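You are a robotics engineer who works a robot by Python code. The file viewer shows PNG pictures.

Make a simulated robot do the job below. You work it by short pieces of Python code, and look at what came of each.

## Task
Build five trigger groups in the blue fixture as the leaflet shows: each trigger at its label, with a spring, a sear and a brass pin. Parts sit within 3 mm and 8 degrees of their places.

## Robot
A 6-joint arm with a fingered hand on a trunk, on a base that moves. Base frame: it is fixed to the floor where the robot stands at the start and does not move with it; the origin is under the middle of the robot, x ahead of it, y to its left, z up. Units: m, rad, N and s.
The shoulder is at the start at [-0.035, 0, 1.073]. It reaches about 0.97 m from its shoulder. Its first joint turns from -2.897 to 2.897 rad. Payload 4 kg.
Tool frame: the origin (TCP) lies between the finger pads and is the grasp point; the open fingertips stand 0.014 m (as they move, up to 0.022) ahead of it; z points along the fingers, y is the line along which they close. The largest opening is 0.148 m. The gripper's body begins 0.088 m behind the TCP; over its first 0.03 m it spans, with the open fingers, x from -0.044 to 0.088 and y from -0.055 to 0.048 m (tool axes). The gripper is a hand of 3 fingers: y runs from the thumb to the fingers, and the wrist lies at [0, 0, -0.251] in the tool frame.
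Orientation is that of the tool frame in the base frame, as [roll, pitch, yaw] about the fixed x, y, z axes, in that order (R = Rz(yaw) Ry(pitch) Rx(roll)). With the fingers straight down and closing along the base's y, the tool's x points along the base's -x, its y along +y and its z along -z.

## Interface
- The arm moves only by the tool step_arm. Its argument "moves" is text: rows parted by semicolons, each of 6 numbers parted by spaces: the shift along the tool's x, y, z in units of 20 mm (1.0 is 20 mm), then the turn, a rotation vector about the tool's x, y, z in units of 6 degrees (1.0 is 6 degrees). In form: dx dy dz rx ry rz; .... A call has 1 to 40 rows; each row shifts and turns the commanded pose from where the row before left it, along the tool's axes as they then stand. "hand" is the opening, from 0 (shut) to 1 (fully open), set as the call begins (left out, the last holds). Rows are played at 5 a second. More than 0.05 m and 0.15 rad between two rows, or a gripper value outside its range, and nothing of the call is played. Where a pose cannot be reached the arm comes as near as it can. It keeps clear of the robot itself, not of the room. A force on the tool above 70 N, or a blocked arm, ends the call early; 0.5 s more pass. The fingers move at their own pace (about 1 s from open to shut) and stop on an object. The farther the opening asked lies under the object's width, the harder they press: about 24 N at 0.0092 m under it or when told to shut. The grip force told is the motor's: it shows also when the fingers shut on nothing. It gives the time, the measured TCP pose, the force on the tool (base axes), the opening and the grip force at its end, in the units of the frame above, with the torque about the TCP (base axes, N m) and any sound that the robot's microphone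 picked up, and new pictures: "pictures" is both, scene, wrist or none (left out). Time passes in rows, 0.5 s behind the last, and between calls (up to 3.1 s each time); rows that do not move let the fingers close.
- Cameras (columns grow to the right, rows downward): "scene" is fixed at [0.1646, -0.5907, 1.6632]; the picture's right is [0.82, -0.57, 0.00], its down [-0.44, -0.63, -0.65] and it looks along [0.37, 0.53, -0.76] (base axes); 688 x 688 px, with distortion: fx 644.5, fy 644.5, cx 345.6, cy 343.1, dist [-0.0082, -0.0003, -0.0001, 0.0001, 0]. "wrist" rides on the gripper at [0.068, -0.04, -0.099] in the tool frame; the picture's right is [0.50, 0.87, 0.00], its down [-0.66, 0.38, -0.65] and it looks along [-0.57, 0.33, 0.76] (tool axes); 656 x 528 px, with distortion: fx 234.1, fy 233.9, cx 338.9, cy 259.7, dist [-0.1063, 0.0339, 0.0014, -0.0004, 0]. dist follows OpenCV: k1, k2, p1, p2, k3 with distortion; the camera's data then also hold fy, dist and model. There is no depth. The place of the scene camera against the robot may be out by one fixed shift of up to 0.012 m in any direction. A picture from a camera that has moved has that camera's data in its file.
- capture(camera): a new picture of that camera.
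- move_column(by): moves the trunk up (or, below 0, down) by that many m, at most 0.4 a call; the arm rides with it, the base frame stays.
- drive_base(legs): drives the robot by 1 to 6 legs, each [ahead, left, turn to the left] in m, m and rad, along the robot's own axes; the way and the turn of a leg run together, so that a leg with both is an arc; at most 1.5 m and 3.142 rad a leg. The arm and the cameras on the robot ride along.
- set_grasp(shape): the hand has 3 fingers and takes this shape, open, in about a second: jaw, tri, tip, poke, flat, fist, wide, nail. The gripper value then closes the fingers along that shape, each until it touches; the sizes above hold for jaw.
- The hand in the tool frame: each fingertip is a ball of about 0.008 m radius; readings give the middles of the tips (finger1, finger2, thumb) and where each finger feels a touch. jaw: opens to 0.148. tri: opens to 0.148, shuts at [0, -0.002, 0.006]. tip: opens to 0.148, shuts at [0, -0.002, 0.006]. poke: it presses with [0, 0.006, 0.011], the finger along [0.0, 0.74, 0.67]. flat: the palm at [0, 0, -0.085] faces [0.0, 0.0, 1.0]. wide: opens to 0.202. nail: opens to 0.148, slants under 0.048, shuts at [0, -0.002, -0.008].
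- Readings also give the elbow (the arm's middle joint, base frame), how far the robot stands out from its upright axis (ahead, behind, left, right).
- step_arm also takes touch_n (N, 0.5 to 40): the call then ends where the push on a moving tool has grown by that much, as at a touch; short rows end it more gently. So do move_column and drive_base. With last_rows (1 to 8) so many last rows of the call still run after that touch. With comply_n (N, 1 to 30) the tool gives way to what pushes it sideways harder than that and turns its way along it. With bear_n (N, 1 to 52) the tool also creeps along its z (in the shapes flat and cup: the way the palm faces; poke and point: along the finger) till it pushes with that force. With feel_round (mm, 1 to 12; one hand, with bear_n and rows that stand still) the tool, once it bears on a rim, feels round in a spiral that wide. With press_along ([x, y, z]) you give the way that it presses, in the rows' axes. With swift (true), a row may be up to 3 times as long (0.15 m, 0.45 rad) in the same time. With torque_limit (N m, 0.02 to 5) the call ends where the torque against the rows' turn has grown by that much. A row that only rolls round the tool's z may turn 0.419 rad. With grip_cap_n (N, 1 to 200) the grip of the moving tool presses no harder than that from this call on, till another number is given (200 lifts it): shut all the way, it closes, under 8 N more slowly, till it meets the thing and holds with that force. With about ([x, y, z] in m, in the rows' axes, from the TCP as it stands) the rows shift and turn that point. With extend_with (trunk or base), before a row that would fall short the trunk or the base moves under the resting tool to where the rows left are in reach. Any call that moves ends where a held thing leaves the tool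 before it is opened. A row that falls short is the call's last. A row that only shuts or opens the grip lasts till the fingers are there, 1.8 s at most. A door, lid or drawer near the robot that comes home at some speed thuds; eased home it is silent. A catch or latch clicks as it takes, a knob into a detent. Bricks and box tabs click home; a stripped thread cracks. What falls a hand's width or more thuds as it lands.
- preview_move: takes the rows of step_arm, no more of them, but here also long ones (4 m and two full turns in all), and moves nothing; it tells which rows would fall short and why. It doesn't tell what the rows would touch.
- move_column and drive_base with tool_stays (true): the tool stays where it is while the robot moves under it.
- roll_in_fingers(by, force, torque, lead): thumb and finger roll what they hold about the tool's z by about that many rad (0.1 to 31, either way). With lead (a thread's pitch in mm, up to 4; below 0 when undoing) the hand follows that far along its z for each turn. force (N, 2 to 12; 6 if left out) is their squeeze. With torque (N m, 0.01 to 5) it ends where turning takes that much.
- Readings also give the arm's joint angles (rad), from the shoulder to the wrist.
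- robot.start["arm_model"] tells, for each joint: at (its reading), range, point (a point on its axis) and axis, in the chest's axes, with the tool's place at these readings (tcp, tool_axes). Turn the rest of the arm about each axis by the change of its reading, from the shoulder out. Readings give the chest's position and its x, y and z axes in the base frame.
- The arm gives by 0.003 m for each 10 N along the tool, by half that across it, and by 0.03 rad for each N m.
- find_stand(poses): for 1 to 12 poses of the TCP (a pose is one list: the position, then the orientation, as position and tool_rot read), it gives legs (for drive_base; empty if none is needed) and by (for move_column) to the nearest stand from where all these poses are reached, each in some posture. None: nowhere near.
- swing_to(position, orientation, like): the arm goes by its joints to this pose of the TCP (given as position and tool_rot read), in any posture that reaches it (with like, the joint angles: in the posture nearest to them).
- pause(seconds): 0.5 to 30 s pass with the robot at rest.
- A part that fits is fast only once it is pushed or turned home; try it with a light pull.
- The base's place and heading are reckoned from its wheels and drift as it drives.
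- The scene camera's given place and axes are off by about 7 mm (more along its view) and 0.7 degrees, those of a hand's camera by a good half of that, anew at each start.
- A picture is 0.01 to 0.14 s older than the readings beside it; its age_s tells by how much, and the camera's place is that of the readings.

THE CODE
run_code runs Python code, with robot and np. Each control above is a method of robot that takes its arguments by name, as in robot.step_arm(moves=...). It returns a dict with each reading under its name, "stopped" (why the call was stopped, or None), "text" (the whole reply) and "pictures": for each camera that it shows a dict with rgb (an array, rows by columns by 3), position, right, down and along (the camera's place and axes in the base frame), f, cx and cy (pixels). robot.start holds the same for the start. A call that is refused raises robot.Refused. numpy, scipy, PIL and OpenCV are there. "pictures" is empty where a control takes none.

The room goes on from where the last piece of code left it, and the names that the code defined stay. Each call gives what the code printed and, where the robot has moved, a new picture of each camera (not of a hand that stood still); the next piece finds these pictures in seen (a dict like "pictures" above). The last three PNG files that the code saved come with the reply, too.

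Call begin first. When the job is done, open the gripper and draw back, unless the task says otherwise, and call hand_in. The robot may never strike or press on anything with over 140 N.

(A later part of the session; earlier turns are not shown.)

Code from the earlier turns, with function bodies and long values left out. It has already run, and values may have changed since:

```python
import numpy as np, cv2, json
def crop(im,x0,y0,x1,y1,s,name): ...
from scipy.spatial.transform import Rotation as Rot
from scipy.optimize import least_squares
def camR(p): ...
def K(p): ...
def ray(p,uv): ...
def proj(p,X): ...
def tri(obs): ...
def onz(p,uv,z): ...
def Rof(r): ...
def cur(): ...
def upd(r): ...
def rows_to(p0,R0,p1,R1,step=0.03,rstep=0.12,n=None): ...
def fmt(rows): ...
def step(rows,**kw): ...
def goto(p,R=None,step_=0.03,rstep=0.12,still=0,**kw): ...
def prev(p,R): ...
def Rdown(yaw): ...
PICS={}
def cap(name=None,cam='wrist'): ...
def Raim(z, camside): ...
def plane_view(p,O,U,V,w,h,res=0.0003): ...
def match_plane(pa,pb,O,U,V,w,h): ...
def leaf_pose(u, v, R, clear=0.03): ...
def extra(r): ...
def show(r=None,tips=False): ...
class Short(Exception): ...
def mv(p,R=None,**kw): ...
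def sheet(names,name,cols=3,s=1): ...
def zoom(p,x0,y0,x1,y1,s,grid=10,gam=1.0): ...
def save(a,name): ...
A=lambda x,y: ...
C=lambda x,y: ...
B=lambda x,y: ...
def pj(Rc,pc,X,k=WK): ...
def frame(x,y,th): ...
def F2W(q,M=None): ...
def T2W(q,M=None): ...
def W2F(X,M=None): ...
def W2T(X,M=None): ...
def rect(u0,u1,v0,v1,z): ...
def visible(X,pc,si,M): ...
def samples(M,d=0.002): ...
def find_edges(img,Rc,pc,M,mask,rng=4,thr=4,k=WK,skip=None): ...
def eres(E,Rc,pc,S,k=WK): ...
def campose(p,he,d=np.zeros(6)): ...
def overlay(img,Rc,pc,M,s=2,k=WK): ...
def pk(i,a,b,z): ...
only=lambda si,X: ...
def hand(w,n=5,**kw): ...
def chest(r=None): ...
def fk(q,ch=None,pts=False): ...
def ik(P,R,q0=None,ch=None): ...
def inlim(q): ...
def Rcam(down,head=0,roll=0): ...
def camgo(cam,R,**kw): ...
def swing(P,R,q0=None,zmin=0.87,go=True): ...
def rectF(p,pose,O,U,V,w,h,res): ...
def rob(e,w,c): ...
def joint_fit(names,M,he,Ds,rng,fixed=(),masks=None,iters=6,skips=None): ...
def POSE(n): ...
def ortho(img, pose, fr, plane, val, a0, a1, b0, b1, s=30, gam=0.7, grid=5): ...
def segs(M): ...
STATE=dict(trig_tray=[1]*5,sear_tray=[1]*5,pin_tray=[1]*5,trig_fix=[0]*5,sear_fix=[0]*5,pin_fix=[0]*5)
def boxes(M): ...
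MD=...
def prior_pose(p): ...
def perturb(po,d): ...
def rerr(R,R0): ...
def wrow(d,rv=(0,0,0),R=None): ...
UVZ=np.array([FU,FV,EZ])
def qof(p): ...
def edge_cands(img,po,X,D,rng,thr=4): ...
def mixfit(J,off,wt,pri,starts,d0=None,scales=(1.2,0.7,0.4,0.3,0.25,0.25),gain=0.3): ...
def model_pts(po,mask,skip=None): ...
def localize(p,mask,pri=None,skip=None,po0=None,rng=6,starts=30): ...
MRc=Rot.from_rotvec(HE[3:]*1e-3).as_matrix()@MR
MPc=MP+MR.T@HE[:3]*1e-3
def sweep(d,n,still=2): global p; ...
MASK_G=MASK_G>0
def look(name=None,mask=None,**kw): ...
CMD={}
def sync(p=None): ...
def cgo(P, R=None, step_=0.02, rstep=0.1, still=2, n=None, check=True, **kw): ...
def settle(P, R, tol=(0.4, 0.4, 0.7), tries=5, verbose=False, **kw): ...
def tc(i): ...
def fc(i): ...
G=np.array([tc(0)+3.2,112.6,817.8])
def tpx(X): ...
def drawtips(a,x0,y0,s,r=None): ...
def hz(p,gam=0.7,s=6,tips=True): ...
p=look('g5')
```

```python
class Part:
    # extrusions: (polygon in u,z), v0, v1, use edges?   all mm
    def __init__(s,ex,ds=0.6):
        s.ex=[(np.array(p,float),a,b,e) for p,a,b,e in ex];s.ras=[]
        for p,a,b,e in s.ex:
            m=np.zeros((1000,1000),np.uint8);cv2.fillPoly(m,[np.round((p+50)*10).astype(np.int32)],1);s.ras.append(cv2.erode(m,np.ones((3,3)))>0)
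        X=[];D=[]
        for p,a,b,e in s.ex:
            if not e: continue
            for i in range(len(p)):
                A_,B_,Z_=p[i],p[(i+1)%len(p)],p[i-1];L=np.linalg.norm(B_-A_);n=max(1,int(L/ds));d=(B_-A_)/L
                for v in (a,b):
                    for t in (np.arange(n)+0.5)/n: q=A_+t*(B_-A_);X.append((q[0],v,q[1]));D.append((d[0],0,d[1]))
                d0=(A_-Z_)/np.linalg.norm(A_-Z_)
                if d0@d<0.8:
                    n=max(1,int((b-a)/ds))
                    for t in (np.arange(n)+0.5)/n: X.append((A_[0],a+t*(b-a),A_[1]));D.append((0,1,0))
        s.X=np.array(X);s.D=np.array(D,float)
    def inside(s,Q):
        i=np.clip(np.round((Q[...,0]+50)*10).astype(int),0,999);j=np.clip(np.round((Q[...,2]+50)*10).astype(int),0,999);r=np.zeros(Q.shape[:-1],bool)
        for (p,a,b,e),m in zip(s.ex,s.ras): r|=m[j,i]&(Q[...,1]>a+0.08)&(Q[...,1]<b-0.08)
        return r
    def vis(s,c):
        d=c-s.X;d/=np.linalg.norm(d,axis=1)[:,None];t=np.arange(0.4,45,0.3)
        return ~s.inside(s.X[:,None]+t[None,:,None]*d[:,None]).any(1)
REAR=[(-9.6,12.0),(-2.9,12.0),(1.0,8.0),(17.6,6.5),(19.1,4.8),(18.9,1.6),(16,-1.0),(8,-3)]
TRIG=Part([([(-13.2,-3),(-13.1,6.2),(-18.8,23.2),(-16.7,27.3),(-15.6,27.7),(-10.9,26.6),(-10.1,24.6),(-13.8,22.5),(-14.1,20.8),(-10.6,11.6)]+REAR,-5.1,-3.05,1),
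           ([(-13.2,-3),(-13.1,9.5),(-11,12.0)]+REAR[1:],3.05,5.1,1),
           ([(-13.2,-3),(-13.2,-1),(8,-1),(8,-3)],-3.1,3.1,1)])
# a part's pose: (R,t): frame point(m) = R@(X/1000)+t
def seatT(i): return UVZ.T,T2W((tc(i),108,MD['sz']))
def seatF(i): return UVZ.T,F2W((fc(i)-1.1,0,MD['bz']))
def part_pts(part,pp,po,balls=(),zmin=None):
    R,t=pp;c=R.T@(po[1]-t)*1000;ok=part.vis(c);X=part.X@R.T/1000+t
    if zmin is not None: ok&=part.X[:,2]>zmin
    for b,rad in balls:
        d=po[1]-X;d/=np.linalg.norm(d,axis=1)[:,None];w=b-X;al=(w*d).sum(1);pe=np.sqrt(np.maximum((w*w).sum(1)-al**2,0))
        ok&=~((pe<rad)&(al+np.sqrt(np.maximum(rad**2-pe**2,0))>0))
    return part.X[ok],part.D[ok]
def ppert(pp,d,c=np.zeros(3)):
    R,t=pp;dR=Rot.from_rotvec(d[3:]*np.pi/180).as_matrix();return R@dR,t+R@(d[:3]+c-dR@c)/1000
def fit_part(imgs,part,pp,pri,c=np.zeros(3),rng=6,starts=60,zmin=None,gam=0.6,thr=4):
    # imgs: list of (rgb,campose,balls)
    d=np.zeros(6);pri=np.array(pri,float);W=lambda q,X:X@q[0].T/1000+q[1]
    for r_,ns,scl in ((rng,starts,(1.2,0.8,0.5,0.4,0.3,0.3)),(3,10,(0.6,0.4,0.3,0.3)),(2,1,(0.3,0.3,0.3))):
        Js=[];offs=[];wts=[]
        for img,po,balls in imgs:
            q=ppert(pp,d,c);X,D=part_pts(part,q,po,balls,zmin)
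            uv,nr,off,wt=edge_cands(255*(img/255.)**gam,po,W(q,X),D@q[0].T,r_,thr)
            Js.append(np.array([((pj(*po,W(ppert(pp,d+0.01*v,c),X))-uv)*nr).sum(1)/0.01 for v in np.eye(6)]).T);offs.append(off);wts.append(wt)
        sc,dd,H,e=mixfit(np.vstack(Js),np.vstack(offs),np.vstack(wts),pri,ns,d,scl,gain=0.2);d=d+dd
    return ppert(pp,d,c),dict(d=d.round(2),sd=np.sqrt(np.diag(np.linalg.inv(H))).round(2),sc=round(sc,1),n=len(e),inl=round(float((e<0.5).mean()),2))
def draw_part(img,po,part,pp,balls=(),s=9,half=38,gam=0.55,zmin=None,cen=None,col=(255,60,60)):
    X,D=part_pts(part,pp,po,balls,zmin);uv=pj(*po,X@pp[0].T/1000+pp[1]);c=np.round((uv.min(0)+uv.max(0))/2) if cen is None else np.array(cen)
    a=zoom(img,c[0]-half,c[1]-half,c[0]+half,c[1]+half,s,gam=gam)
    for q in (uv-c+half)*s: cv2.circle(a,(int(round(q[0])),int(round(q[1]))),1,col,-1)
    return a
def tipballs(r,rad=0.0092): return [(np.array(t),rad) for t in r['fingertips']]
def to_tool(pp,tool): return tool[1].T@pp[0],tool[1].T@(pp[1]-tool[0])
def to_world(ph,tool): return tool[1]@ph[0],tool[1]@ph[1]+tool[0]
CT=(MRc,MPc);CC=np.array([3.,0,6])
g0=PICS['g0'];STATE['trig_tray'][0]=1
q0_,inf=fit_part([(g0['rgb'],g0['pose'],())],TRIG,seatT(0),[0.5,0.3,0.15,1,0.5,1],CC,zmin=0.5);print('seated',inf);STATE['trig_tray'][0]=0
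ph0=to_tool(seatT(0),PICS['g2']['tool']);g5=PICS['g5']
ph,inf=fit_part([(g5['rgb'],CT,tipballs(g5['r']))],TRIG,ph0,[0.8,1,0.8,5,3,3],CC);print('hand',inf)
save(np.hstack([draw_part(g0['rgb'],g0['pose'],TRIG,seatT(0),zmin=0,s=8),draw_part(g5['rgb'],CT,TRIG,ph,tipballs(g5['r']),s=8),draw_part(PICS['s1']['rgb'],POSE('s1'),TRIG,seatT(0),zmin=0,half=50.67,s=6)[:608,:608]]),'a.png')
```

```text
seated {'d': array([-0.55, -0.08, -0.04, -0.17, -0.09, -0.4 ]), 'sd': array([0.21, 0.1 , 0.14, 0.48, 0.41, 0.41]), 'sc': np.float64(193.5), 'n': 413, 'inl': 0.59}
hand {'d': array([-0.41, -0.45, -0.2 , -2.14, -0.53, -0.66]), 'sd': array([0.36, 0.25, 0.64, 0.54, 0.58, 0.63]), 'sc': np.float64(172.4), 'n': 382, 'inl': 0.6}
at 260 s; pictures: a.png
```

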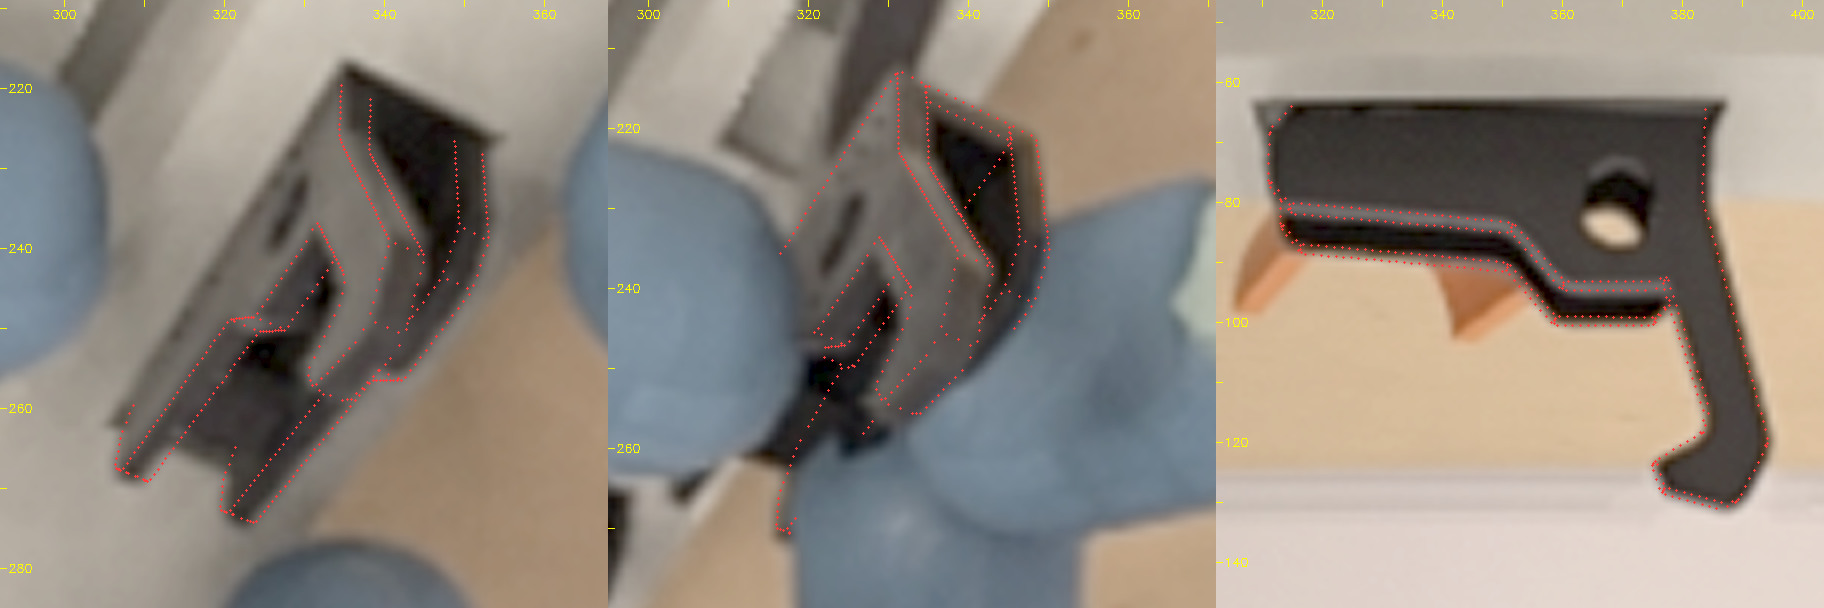

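```python
H=dict(part=TRIG,ph=ph,c=CC)
def tool_for(pp,ph=None):
    ph=ph or H['ph'];R=pp[0]@ph[0].T;return pp[1]-R@ph[1],R
def up(pp,dz,du=0,dv=0): return pp[0],pp[1]+np.array([du,dv,dz])@UVZ/1000
def perr(p,pp,c=None):
    c=np.array([3.,0,-3]) if c is None else np.array(c,float)
    w=to_world(H['ph'],p['tool']);return (UVZ@((w[0]@c/1000+w[1])-(pp[0]@c/1000+pp[1]))*1000).round(2),(rerr(w[0],pp[0])*0.0573).round(1)
def refit(p,pri=(0.4,0.4,0.4,2,2,2),**kw):
    ph,inf=fit_part([(p['rgb'],CT,tipballs(p['r']))],H['part'],H['ph'],pri,H['c'],**kw);return ph,inf
def hv(p,ph=None,s=8,**kw): return draw_part(p['rgb'],CT,H['part'],ph or H['ph'],tipballs(p['r']),s=s,**kw)
cgo(T2W((-147,110,875)),step_=0.01)
P_,R_=tool_for(up(seatF(0),55));cgo(P_,R_,step_=0.02)
P_,R_=tool_for(up(seatF(0),32));p,e=settle(P_,R_,verbose=True,tol=(0.4,0.4,1.5),step_=0.005);show(tips=True)
ph2,inf=refit(p);print(inf,p['q'],perr(p,seatF(0)))
save(np.hstack([hv(p),zoom(p,295,175,371,251,8,gam=0.55)]),'a.png')
```

```text
e [ 0.47 -0.08  0.12] [-4.3 -2.5  0.4] 0.88
  e [ 0.46 -0.03  0.25] [-4.1 -2.5  0.5] 0.87
  e [ 0.55 -0.02  0.11] [2.9 4.9 1.3] 0.89
  e [ 0.54 -0.05  0.12] [2.9 4.9 1.3] 0.88
  e [-0.58  0.07 -0.17] [ 2.9 -6.9  1.1] 0.87
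t 267.8 p [0.3793, 0.0776, 0.8572] rot [3.101, -0.003, 1.76] F [-0.33, 0.03, -0.2] T [0.0, 0.0, -0.04] w 0.0085 gf 6.1 stop None {'touch': [None, None, [-0.0001, -0.0112, -0.0083]]}
   tips [[0.0057, 0.0037, -0.0077], [-0.0062, 0.0041, -0.0082], [0.0003, -0.0178, -0.0095]] q [-0.188, 0.312, 0.0, 2.142, -0.063, 0.483, 0.049]
{'d': array([ 0.04, -0.04,  0.03, -0.44,  0.93, -0.3 ]), 'sd': array([0.23, 0.18, 0.34, 0.56, 0.57, 0.56]), 'sc': np.float64(142.0), 'n': 375, 'inl': 0.55} {'n': 196, 'inl': 0.87, 'd': [0.5, -0.4, 0.0, 0.1, -1.2, 0.8], 'sd': [0.16, 0.14, 0.3]} (array([-0.54,  0.09, 31.8 ]), array([ 0.2, -0.4,  0.1]))
at 268 s; pictures: scene, wrist, a.png
```

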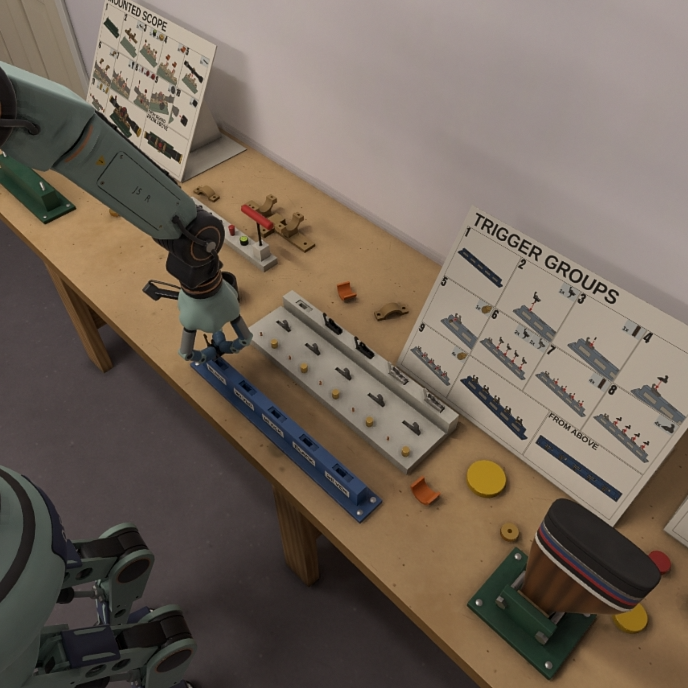

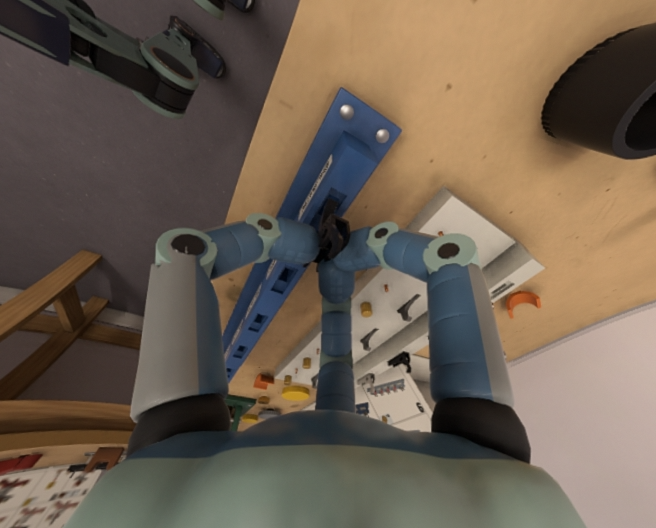

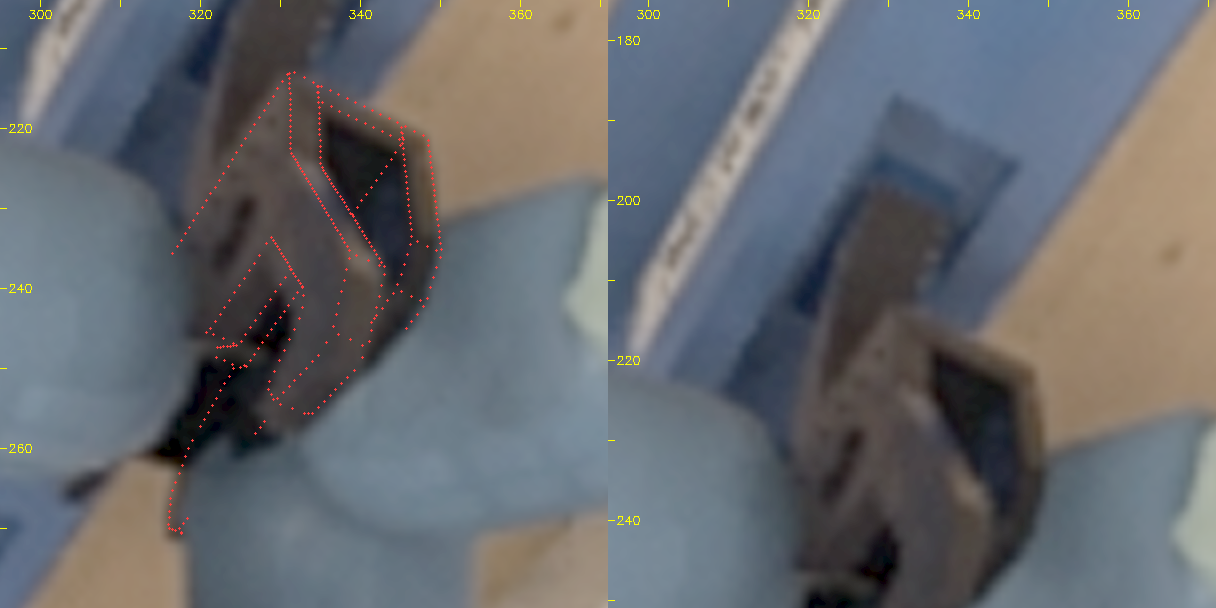

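```python
m=MASK_G.astype(np.uint8)
cv2.fillPoly(m,[np.array([(238,292),(312,276),(313,405),(240,425)]),np.array([(360,280),(420,284),(424,425),(360,405)])],0);MASK_G=m>0
def settle(P,R,tol=(0.4,0.4,0.7),tries=6,verbose=False,ref=None,**kw):
    # bring the measured tool pose to P,R; ref: tool point (m) whose place counts
    cgo(P,R,**kw);ref=np.zeros(3) if ref is None else np.array(ref);kw2={k:v for k,v in kw.items() if k=='touch_n'};last=None
    for i in range(tries):
        p=look();e=UVZ@(p['tool'][0]+p['tool'][1]@ref-P-R@ref)*1000;er=rerr(p['tool'][1],R)
        if verbose: print('  e',e.round(2),er,p['q']['inl'],p['r'].get('mean force'))
        if (np.abs(e)<tol).all() and np.abs(er).max()<12 or i==tries-1: break
        g=1.0 if np.abs(e).max()>1.2 else 0.8
        CMD['P']=P+g*(e*np.where(np.abs(e)<np.array(tol),0.5,1))@UVZ/1000
        if np.abs(er).max()>9: CMD['R']=Rot.from_rotvec(Rot.from_matrix(p['tool'][1]@R.T).as_rotvec()*0.7).as_matrix()@R
        cgo(P,R,**kw2)
    return p,e
P_,R_=tool_for(up(seatF(0),14));cgo(P_,R_,step_=0.002,touch_n=2);show()
P_,R_=tool_for(up(seatF(0),5.5));p,e=settle(P_,R_,verbose=True,tol=(0.6,0.3,1.0),step_=0.0015,touch_n=2);show()
ph2,inf=refit(p);print(inf,p['q'],perr(p,seatF(0)))
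save(np.hstack([hv(p),zoom(p,295,195,371,271,8,gam=0.55)]),'a.png')
```

```text
t 269.4 p [0.3793, 0.0775, 0.8507] rot [3.101, -0.003, 1.76] F [0.2, 0.3, -0.3] T [-0.01, 0.0, 0.05] w 0.0085 gf 5.9 stop stopped in row 5: the force on the tool changed by as much as was asked; the commanded pose now lies on the row's line, as far along as the tool got {'touch': [None, None, [-0.0006, -0.0138, -0.0084]], 'stopped in row 5': "the force on the tool changed by as much as was asked; the commanded pose now lies on the row's line, as far along as the tool got"}
Traceback (most recent call last):
  File "code41", line 16, in <module>
    P_,R_=tool_for(up(seatF(0),14));cgo(P_,R_,step_=0.002,touch_n=2);show()
                                    ~~~^^^^^^^^^^^^^^^^^^^^^^^^^^^^^
  File "code31", line 16, in cgo
    if check: show(r);raise Short()
                      ^^^^^^^^^^^^^
Short
at 269 s; pictures: scene, wrist
```

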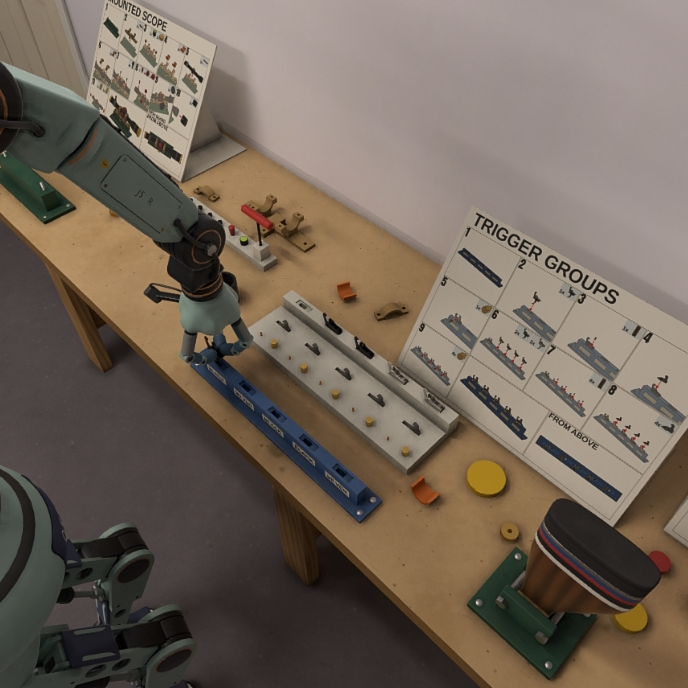

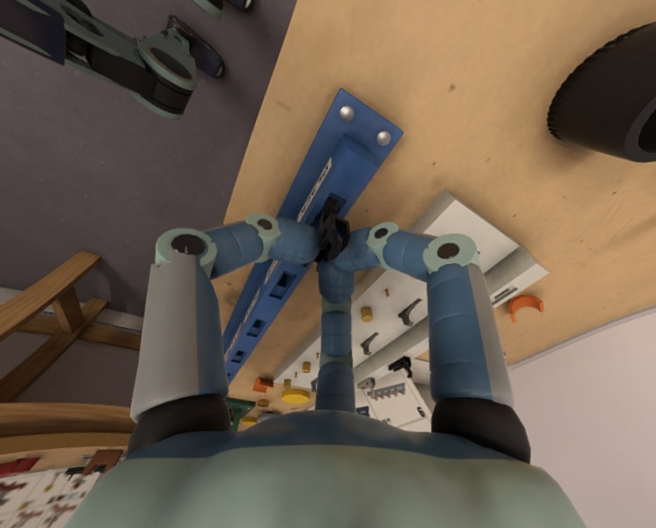

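```python
r=step([[0]*6]*4);show(tips=True);p=look('g6');sync(p)
ph2,inf=refit(p);print(inf,p['q'],perr(p,seatF(0)))
a=zoom(p,305,180,355,230,14,gam=0.5)
X,D=model_pts(p['pose'],np.zeros_like(MASK_G))
for q in (pj(*p['pose'],X)-[305,180])*14: cv2.circle(a,(int(q[0]),int(q[1])),2,(255,255,0),-1)
save(np.hstack([hv(p,ph2,s=9)[:684],a[:684]]),'a.png')
```

```text
t 270.2 p [0.3793, 0.0775, 0.8507] rot [3.101, -0.003, 1.76] F [0.2, 0.14, -0.38] T [-0.01, 0.01, 0.0] w 0.0085 gf 6.3 stop None {'touch': [None, None, [0.0001, -0.0132, -0.0073]]}
   tips [[0.0057, 0.0037, -0.0077], [-0.0062, 0.0041, -0.0082], [0.0003, -0.0178, -0.0095]] q [-0.188, 0.326, 0.0, 2.142, -0.065, 0.468, 0.051]
{'d': array([ 0.19, -0.  ,  0.14,  0.08,  1.94, -0.25]), 'sd': array([0.23, 0.18, 0.34, 0.61, 0.7 , 0.58]), 'sc': np.float64(135.6), 'n': 375, 'inl': 0.55} {'n': 718, 'inl': 0.89, 'd': [-0.5, 0.3, -0.7, 0.8, -1.2, -0.5], 'sd': [0.12, 0.11, 0.21]} (array([-0.76,  0.23, 25.91]), array([ 0.1, -0.4,  0.1]))
at 270 s; pictures: scene, wrist, a.png
```

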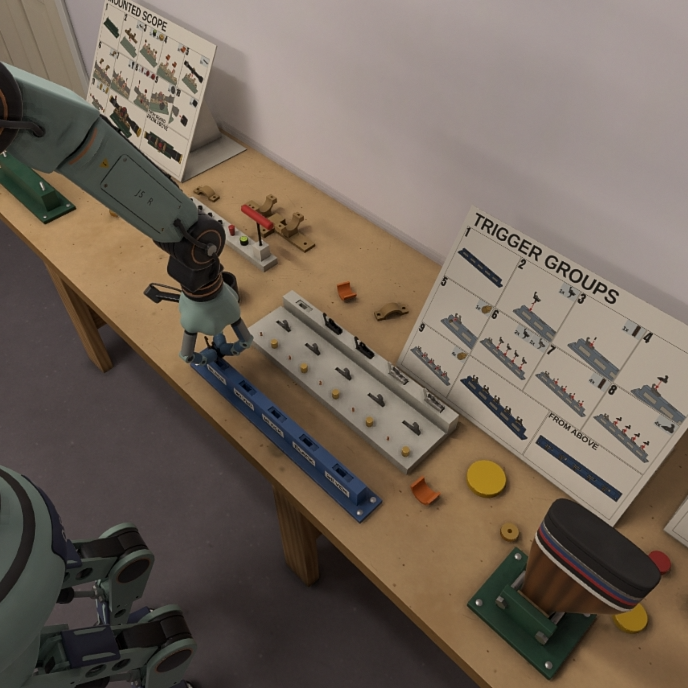

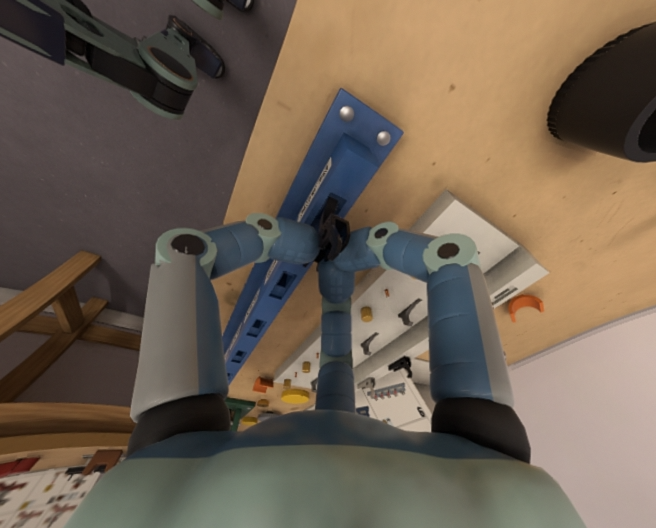

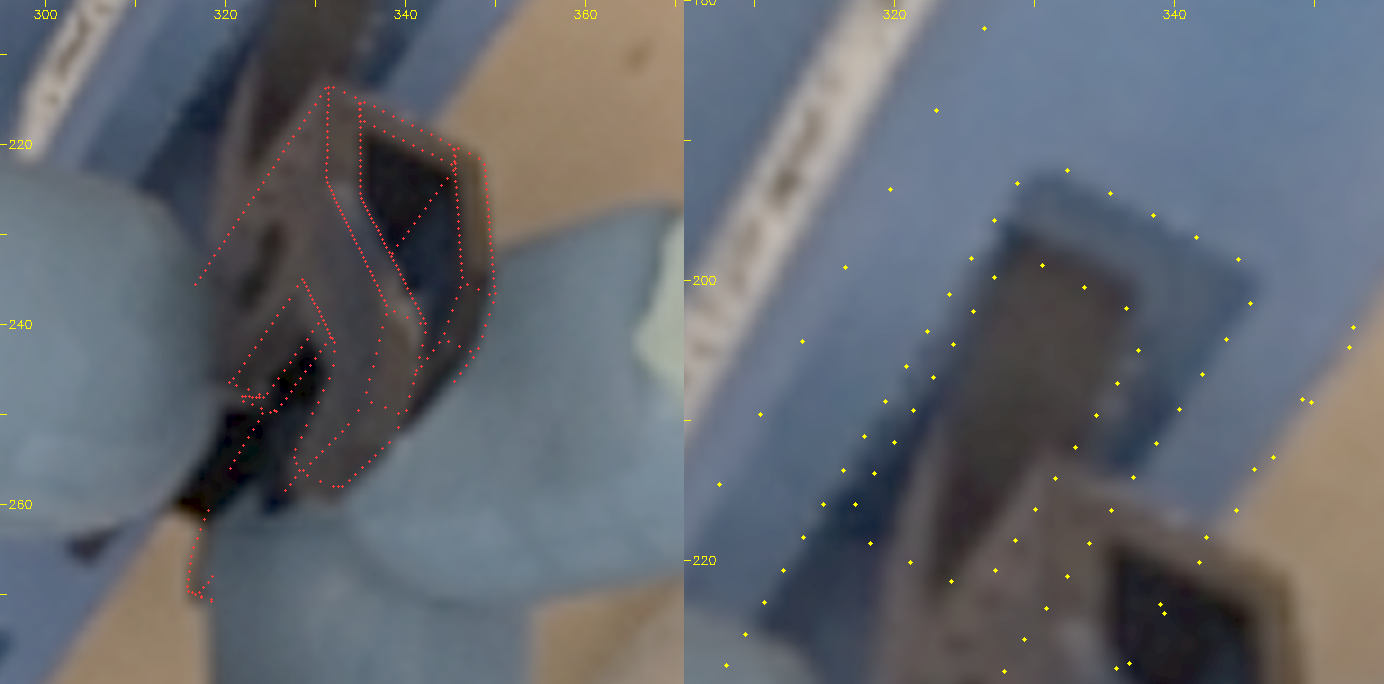

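```python
cgo(CMD['P']+[0,0,0.003]);H['ph']=ph2
P_,R_=tool_for(up(seatF(0),28.5,du=1.5));p,e=settle(P_,R_,verbose=True,tol=(0.6,0.4,1.0))
P_,R_=tool_for(up(seatF(0),22,du=1.3));cgo(P_,R_,step_=0.001,touch_n=2);show()
P_,R_=tool_for(up(seatF(0),14,du=0.3));cgo(P_,R_,step_=0.0015,touch_n=2);show()
P_,R_=tool_for(up(seatF(0),5.5));p,e=settle(P_,R_,verbose=True,tol=(0.6,0.3,1.0),step_=0.0015,touch_n=2);show()
ph2,inf=refit(p);print(inf,p['q'],perr(p,seatF(0)))
save(np.hstack([hv(p,ph2),zoom(p,295,195,371,271,8,gam=0.55)]),'a.png')
```

```text
e [-0.14 -0.42  0.5 ] [-3.1  1.1 -3.6] 0.84 [0.29, 0.33, -0.23]
  e [-0.35 -0.22  0.53] [-3.1  1.  -3.8] 0.84 [0.49, 0.03, 0.06]
t 274.2 p [0.3804, 0.0755, 0.8499] rot [3.108, 0.023, 1.76] F [0.0, 0.7, 1.5] T [0.0, -0.02, -0.03] w 0.0086 gf 5.9 stop stopped in row 7: the force on the tool changed by as much as was asked; the commanded pose now lies on the row's line, as far along as the tool got {'touch': [None, None, [-0.0002, -0.0127, -0.0076]], 'stopped in row 7': "the force on the tool changed by as much as was asked; the commanded pose now lies on the row's line, as far along as the tool got"}
Traceback (most recent call last):
  File "code43", line 4, in <module>
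    P_,R_=tool_for(up(seatF(0),22,du=1.3));cgo(P_,R_,step_=0.001,touch_n=2);show()
                                           ~~~^^^^^^^^^^^^^^^^^^^^^^^^^^^^^
  File "code31", line 16, in cgo
    if check: show(r);raise Short()
                      ^^^^^^^^^^^^^
Short
at 274 s; pictures: scene, wrist
```

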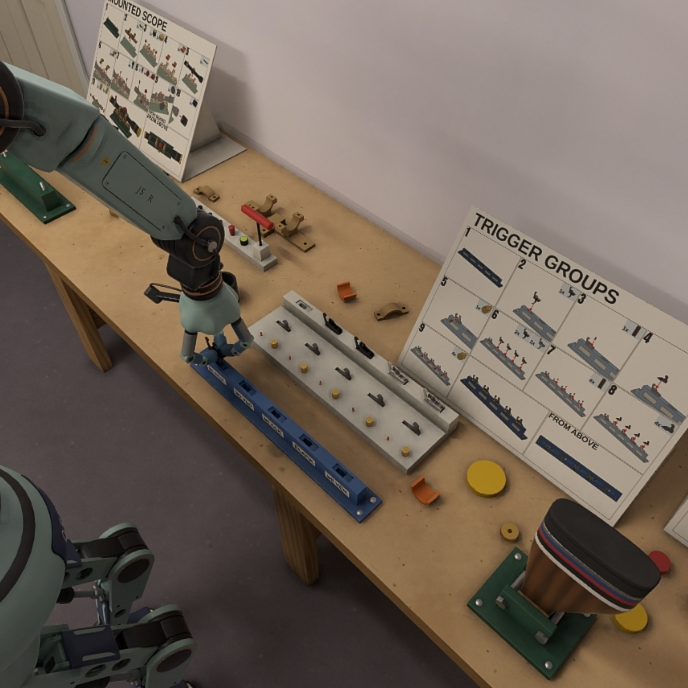

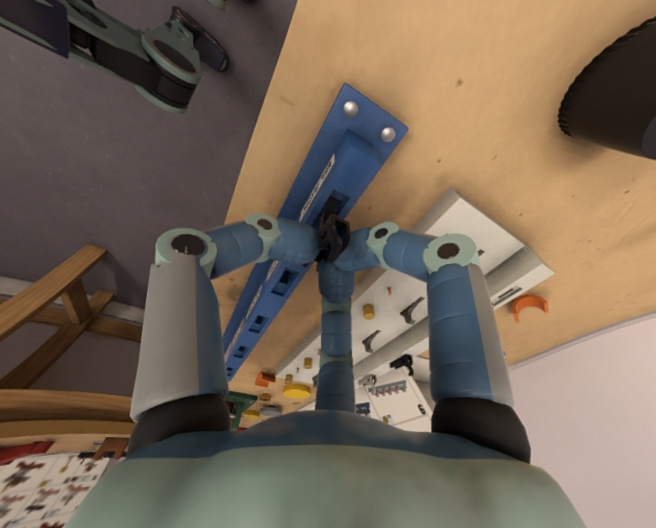

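```python
def dots(a,p,x0,y0,s,col=(255,255,0)):
    X,D=model_pts(p['pose'],np.zeros_like(MASK_G))
    for q in (pj(*p['pose'],X)-[x0,y0])*s: cv2.circle(a,(int(q[0]),int(q[1])),1,col,-1)
    return a
r=step([[0]*6]*4);show(tips=True);p=look('g7');sync(p)
ph2,inf=refit(p);print(inf,p['q'],perr(p,seatF(0)))
a=dots(zoom(p,305,180,355,230,14,gam=0.5),p,305,180,14)
save(np.hstack([hv(p,ph2,s=9)[:684],a[:684]]),'a.png')
save(zoom(seen['scene'],185,325,255,385,12,gam=0.6),'b.png')
```

```text
t 275.0 p [0.3804, 0.0755, 0.85] rot [3.108, 0.023, 1.76] F [-0.12, -0.29, 0.58] T [0.02, -0.01, -0.01] w 0.0086 gf 6.1 stop None {'touch': [None, None, [0.0001, -0.0141, -0.0079]]}
   tips [[0.0057, 0.0037, -0.0077], [-0.0062, 0.0041, -0.0082], [0.0003, -0.0178, -0.0095]] q [-0.199, 0.33, 0.0, 2.136, -0.122, 0.48, 0.113]
{'d': array([ 0.08,  0.  ,  0.07, -0.31,  1.72, -0.19]), 'sd': array([0.24, 0.17, 0.34, 0.63, 0.68, 0.55]), 'sc': np.float64(137.1), 'n': 371, 'inl': 0.53} {'n': 728, 'inl': 0.86, 'd': [0.1, -1.4, 0.4, -0.1, -0.8, 0.6], 'sd': [0.12, 0.11, 0.21]} (array([ 1.27, -0.13, 25.97]), array([-0.2,  0.1, -0.2]))
at 275 s; pictures: scene, wrist, a.png, b.png
```

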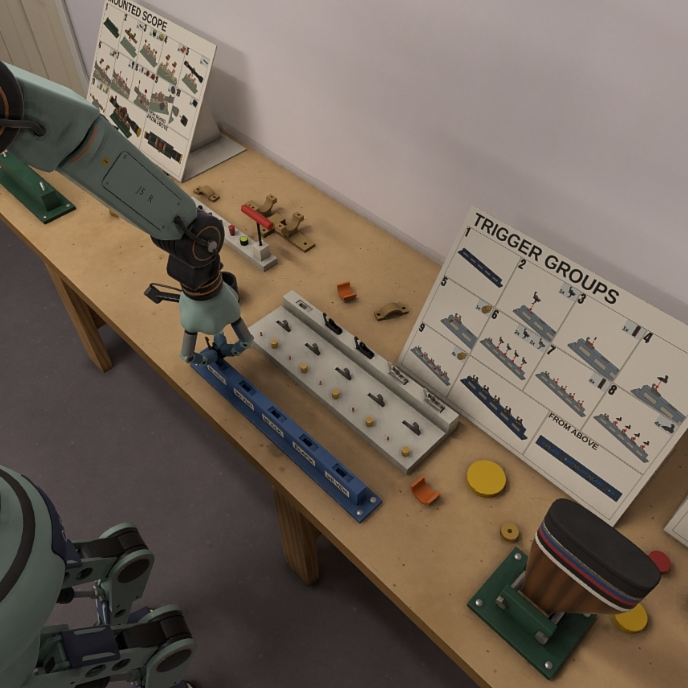

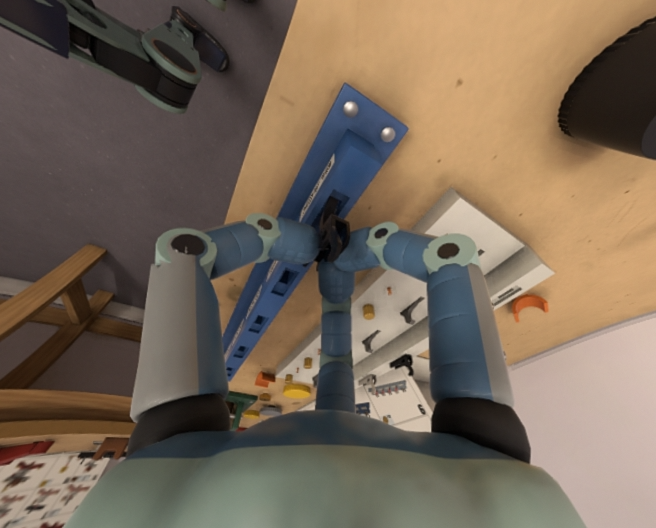

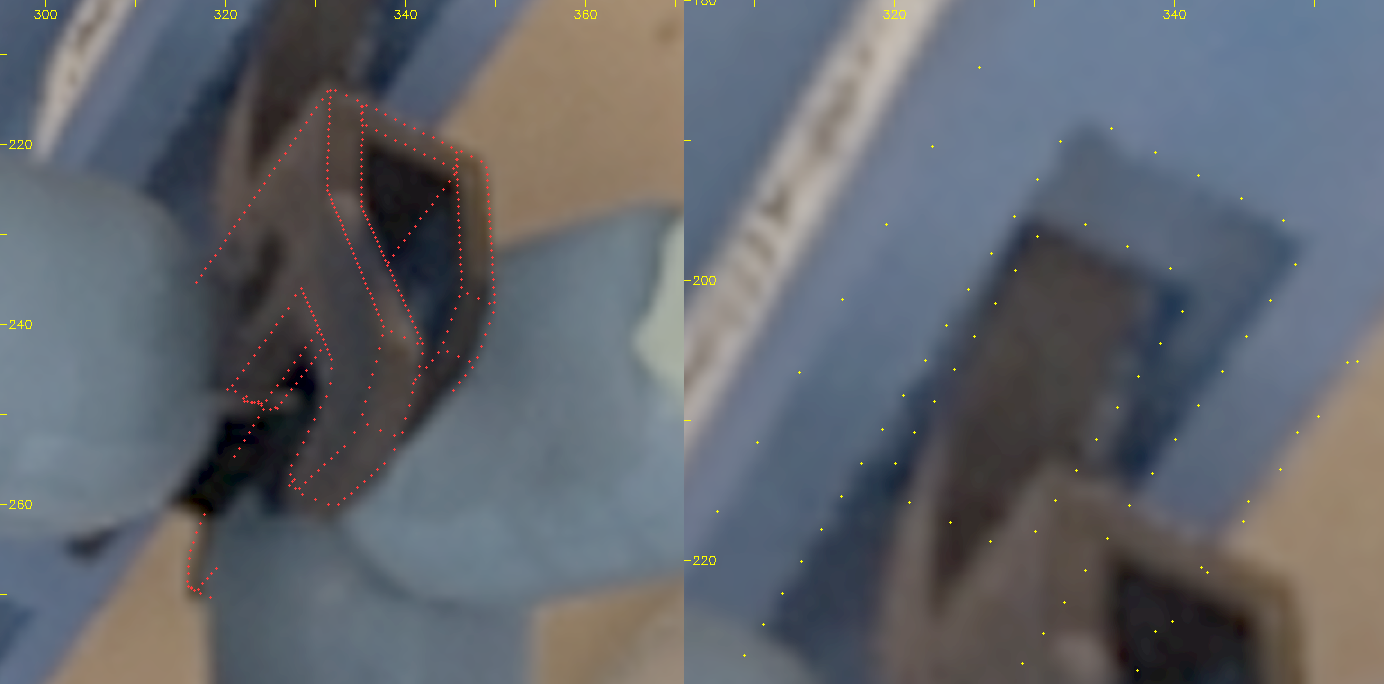

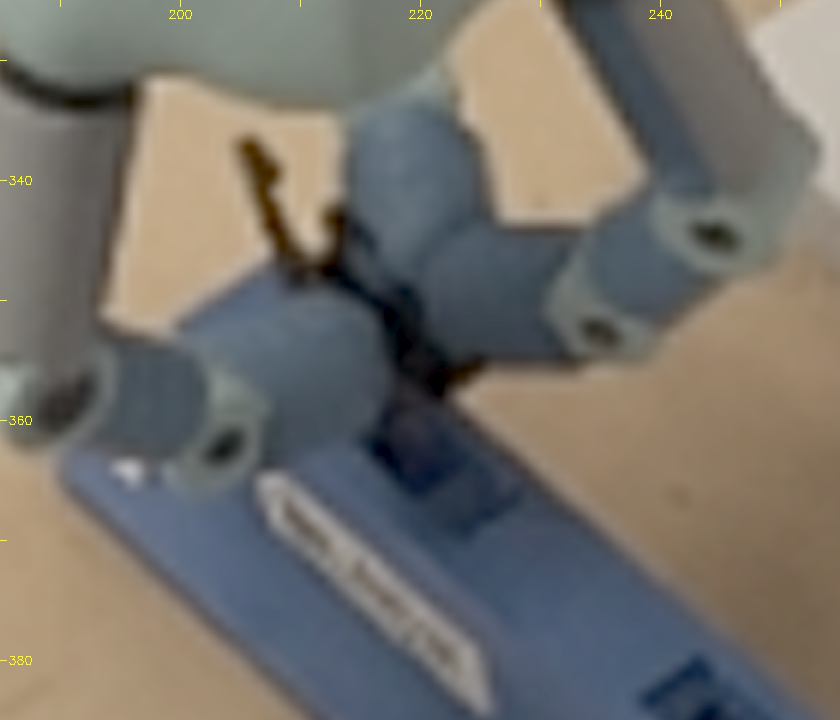

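```python
def fit_part(imgs,part,pp,pri,c=np.zeros(3),rng=6,starts=60,zmin=None,gam=0.6,thr=4,keys=()):
    d=np.zeros(6);pri=np.array(pri,float);W=lambda q,X:X@q[0].T/1000+q[1]
    if len(keys):
        KX=np.array([k[0] for k in keys],float);KU=np.array([k[1] for k in keys],float);po=imgs[0][1]
        d=least_squares(lambda d:np.r_[(pj(*po,W(ppert(pp,d,c),KX))-KU).ravel()/0.5,d/pri],d).x;rng=3;starts=10
    for r_,ns,scl in ((rng,starts,(1.2,0.8,0.5,0.4,0.3,0.3)),(3,10,(0.6,0.4,0.3,0.3)),(2,1,(0.3,0.3,0.3))):
        Js=[];offs=[];wts=[];q=ppert(pp,d,c)
        for img,po,balls in imgs:
            X,D=part_pts(part,q,po,balls,zmin)
            uv,nr,off,wt=edge_cands(255*(img/255.)**gam,po,W(q,X),D@q[0].T,r_,thr)
            Js.append(np.array([((pj(*po,W(ppert(pp,d+0.01*v,c),X))-uv)*nr).sum(1)/0.01 for v in np.eye(6)]).T);offs.append(off);wts.append(wt)
        if len(keys):
            po=imgs[0][1];uv=pj(*po,W(q,KX));J=np.array([(pj(*po,W(ppert(pp,d+0.01*v,c),KX))-uv).ravel()/0.01 for v in np.eye(6)]).T
            o=np.full((len(J),4),99.);o[:,0]=(KU-uv).ravel();w=np.zeros((len(J),4));w[:,0]=1
            for _ in range(15): Js.append(J*0.6);offs.append(o*0.6);wts.append(w)
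        sc,dd,H_,e=mixfit(np.vstack(Js),np.vstack(offs),np.vstack(wts),pri,ns,d,scl,gain=0.2);d=d+dd
    return ppert(pp,d,c),dict(d=d.round(2),sd=np.sqrt(np.diag(np.linalg.inv(H_))).round(2),sc=round(float(sc),1),n=len(e),inl=round(float((e<0.5).mean()),2))
for ut in (-7.8,-9):
    ph2,inf=refit(p,pri=(0.5,0.5,0.4,4,4,2),keys=[((ut,-2.55,-28.7),(329.4,196.4)),((ut,2.55,-28.7),(337.8,200.4))]);print(ut,inf)
    print(pj(*CT,np.array([(ut,-2.55,-28.7),(ut,2.55,-28.7)])@ph2[0].T/1000+ph2[1]))
    if ut==-7.8: a=hv(p,ph2,s=9);phA=ph2
save(np.hstack([a,hv(p,ph2,s=9)]),'a.png')
```

```text
-7.8 {'d': array([-0.  , -0.09,  0.01, -1.67,  2.33,  0.08]), 'sd': array([0.23, 0.19, 0.34, 0.37, 0.38, 0.56]), 'sc': 184.7, 'n': 425, 'inl': 0.59}
[[330.4328 196.542 ]
 [337.8709 200.2465]]
-9 {'d': array([-0.2 , -0.01, -0.04, -2.23, -0.89, -0.21]), 'sd': array([0.23, 0.18, 0.35, 0.44, 0.42, 0.52]), 'sc': 165.1, 'n': 432, 'inl': 0.57}
[[329.6839 196.5362]
 [337.0645 200.2163]]
at 275 s; pictures: a.png
```

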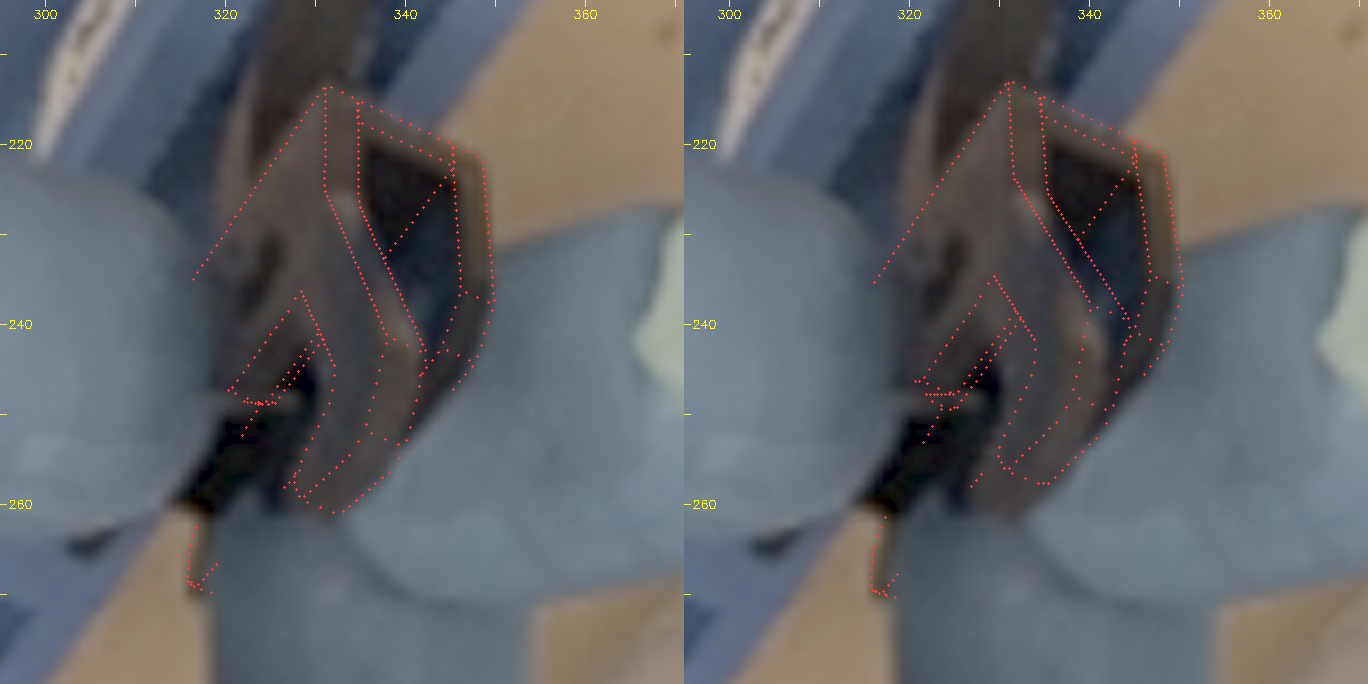

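```python
TRIG=Part([(p_,a_,b_,e_) for p_,a_,b_,e_ in TRIG.ex]+[([(-7.8,-28.7),(-4.5,-25.5),(-3.5,-27),(-7,-29)],-2.95,2.95,1)]);H['part']=TRIG
H['ph']=phA;TIPB=np.array([-7.8,0,-28.7])
def href(c): return H['ph'][0]@np.array(c,float)/1000+H['ph'][1]
cgo(CMD['P']+[0,0,0.003])
P_,R_=tool_for(up(seatF(0),28,du=1.0));p,e=settle(P_,R_,verbose=True,tol=(0.6,0.25,0.8),ref=href(TIPB))
ph2,inf=refit(p);print(inf,perr(p,seatF(0)),perr(p,seatF(0),TIPB))
a=dots(zoom(p,305,180,355,230,14,gam=0.5),p,305,180,14)
save(np.hstack([hv(p,ph2,s=9)[:684],a[:684]]),'a.png')
```

```text
e [-0.27  0.06 -0.67] [-2.2 -0.7  5.1] 0.89 [0.17, 0.06, -0.3]
{'d': array([-0.14, -0.03, -0.11,  0.69, -1.05, -0.12]), 'sd': array([0.23, 0.18, 0.32, 0.44, 0.4 , 0.58]), 'sc': 154.8, 'n': 427, 'inl': 0.53} (array([ 0.71,  0.17, 27.33]), array([-0.1, -0. ,  0.3])) (array([ 0.73,  0.06, 27.33]), array([-0.1, -0. ,  0.3]))
at 276 s; pictures: scene, wrist, a.png
```

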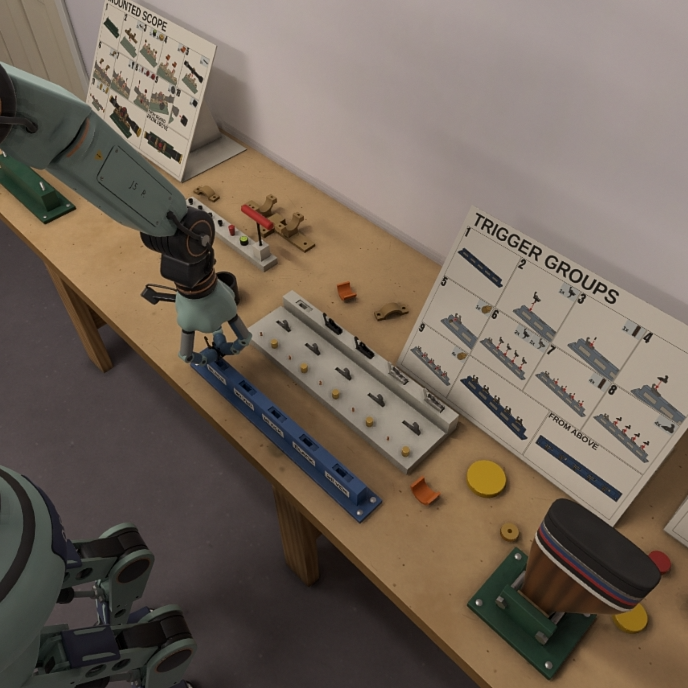

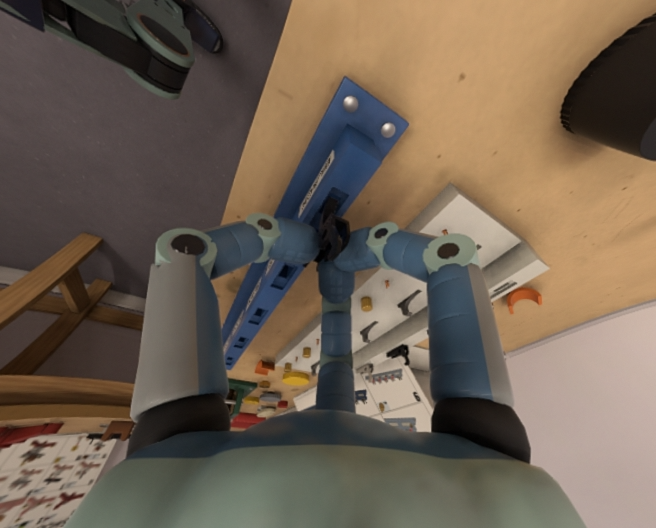

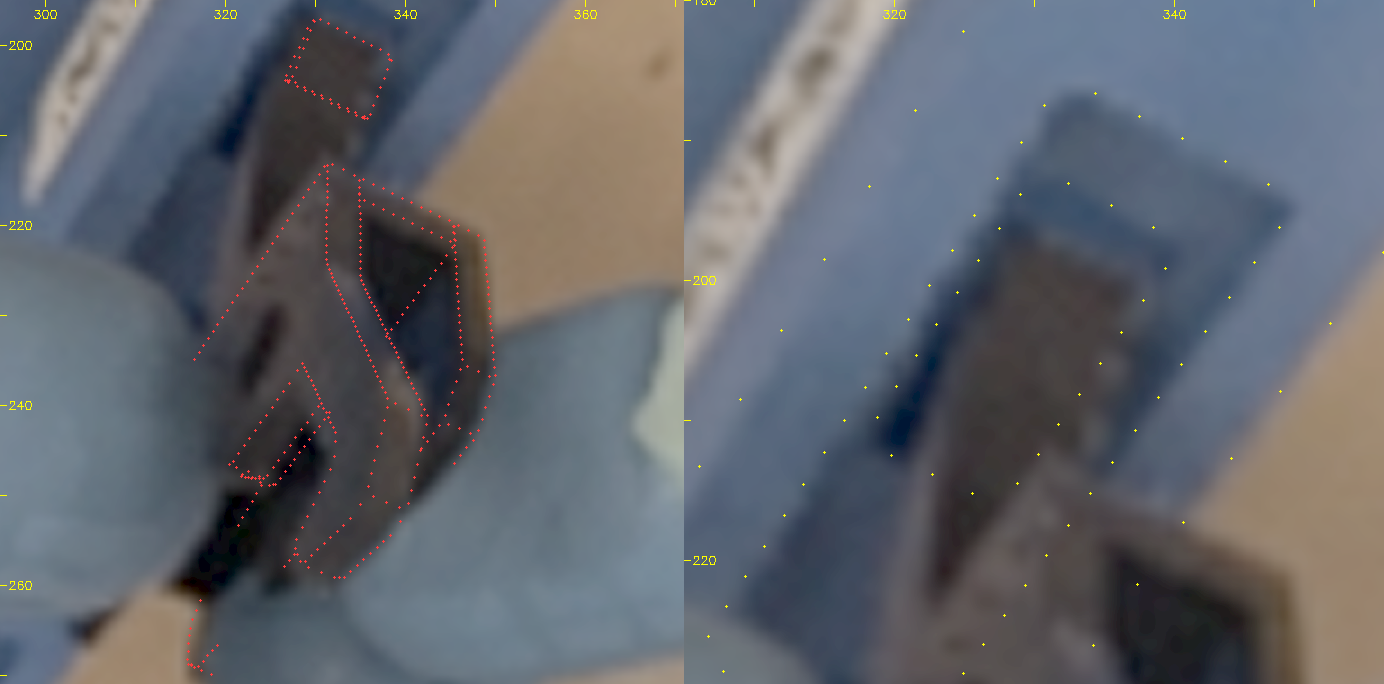

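```python
def pgo(pp,**kw):
    P_,R_=tool_for(pp);return cgo(P_,R_,**kw)
def pset(pp,c=(3,0,-3),**kw):
    P_,R_=tool_for(pp);return settle(P_,R_,ref=href(c),**kw)
pgo(up(seatF(0),22,du=1.0),step_=0.001,touch_n=2);show()
pgo(up(seatF(0),14,du=0.3),step_=0.0015,touch_n=3);show()
p,e=pset(up(seatF(0),5.5),verbose=True,tol=(0.6,0.3,1.0),step_=0.0015,touch_n=3);show()
ph2,inf=refit(p,zmin=-10,pri=(0.4,0.4,0.4,3,3,2));print(inf,p['q'],perr(p,seatF(0)))
save(np.hstack([hv(p,ph2,zmin=-10),dots(zoom(p,295,195,371,271,8,gam=0.55),p,295,195,8)]),'a.png')
```

```text
t 277.6 p [0.3809, 0.0755, 0.8513] rot [3.08, 0.065, 1.767] F [0.0, -0.3, -0.3] T [0.0, 0.03, 0.0] w 0.0086 gf 6.0 stop stopped in row 3: the force on the tool changed by as much as was asked; the commanded pose now lies on the row's line, as far along as the tool got {'touch': [None, None, [-0.0003, -0.0133, -0.0078]], 'stopped in row 3': "the force on the tool changed by as much as was asked; the commanded pose now lies on the row's line, as far along as the tool got"}
Traceback (most recent call last):
  File "code47", line 6, in <module>
    pgo(up(seatF(0),22,du=1.0),step_=0.001,touch_n=2);show()
    ~~~^^^^^^^^^^^^^^^^^^^^^^^^^^^^^^^^^^^^^^^^^^^^^^
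  File "code47", line 3, in pgo
    P_,R_=tool_for(pp);return cgo(P_,R_,**kw)
                              ~~~^^^^^^^^^^^^
  File "code31", line 16, in cgo
    if check: show(r);raise Short()
                      ^^^^^^^^^^^^^
Short
at 278 s; pictures: scene, wrist
```

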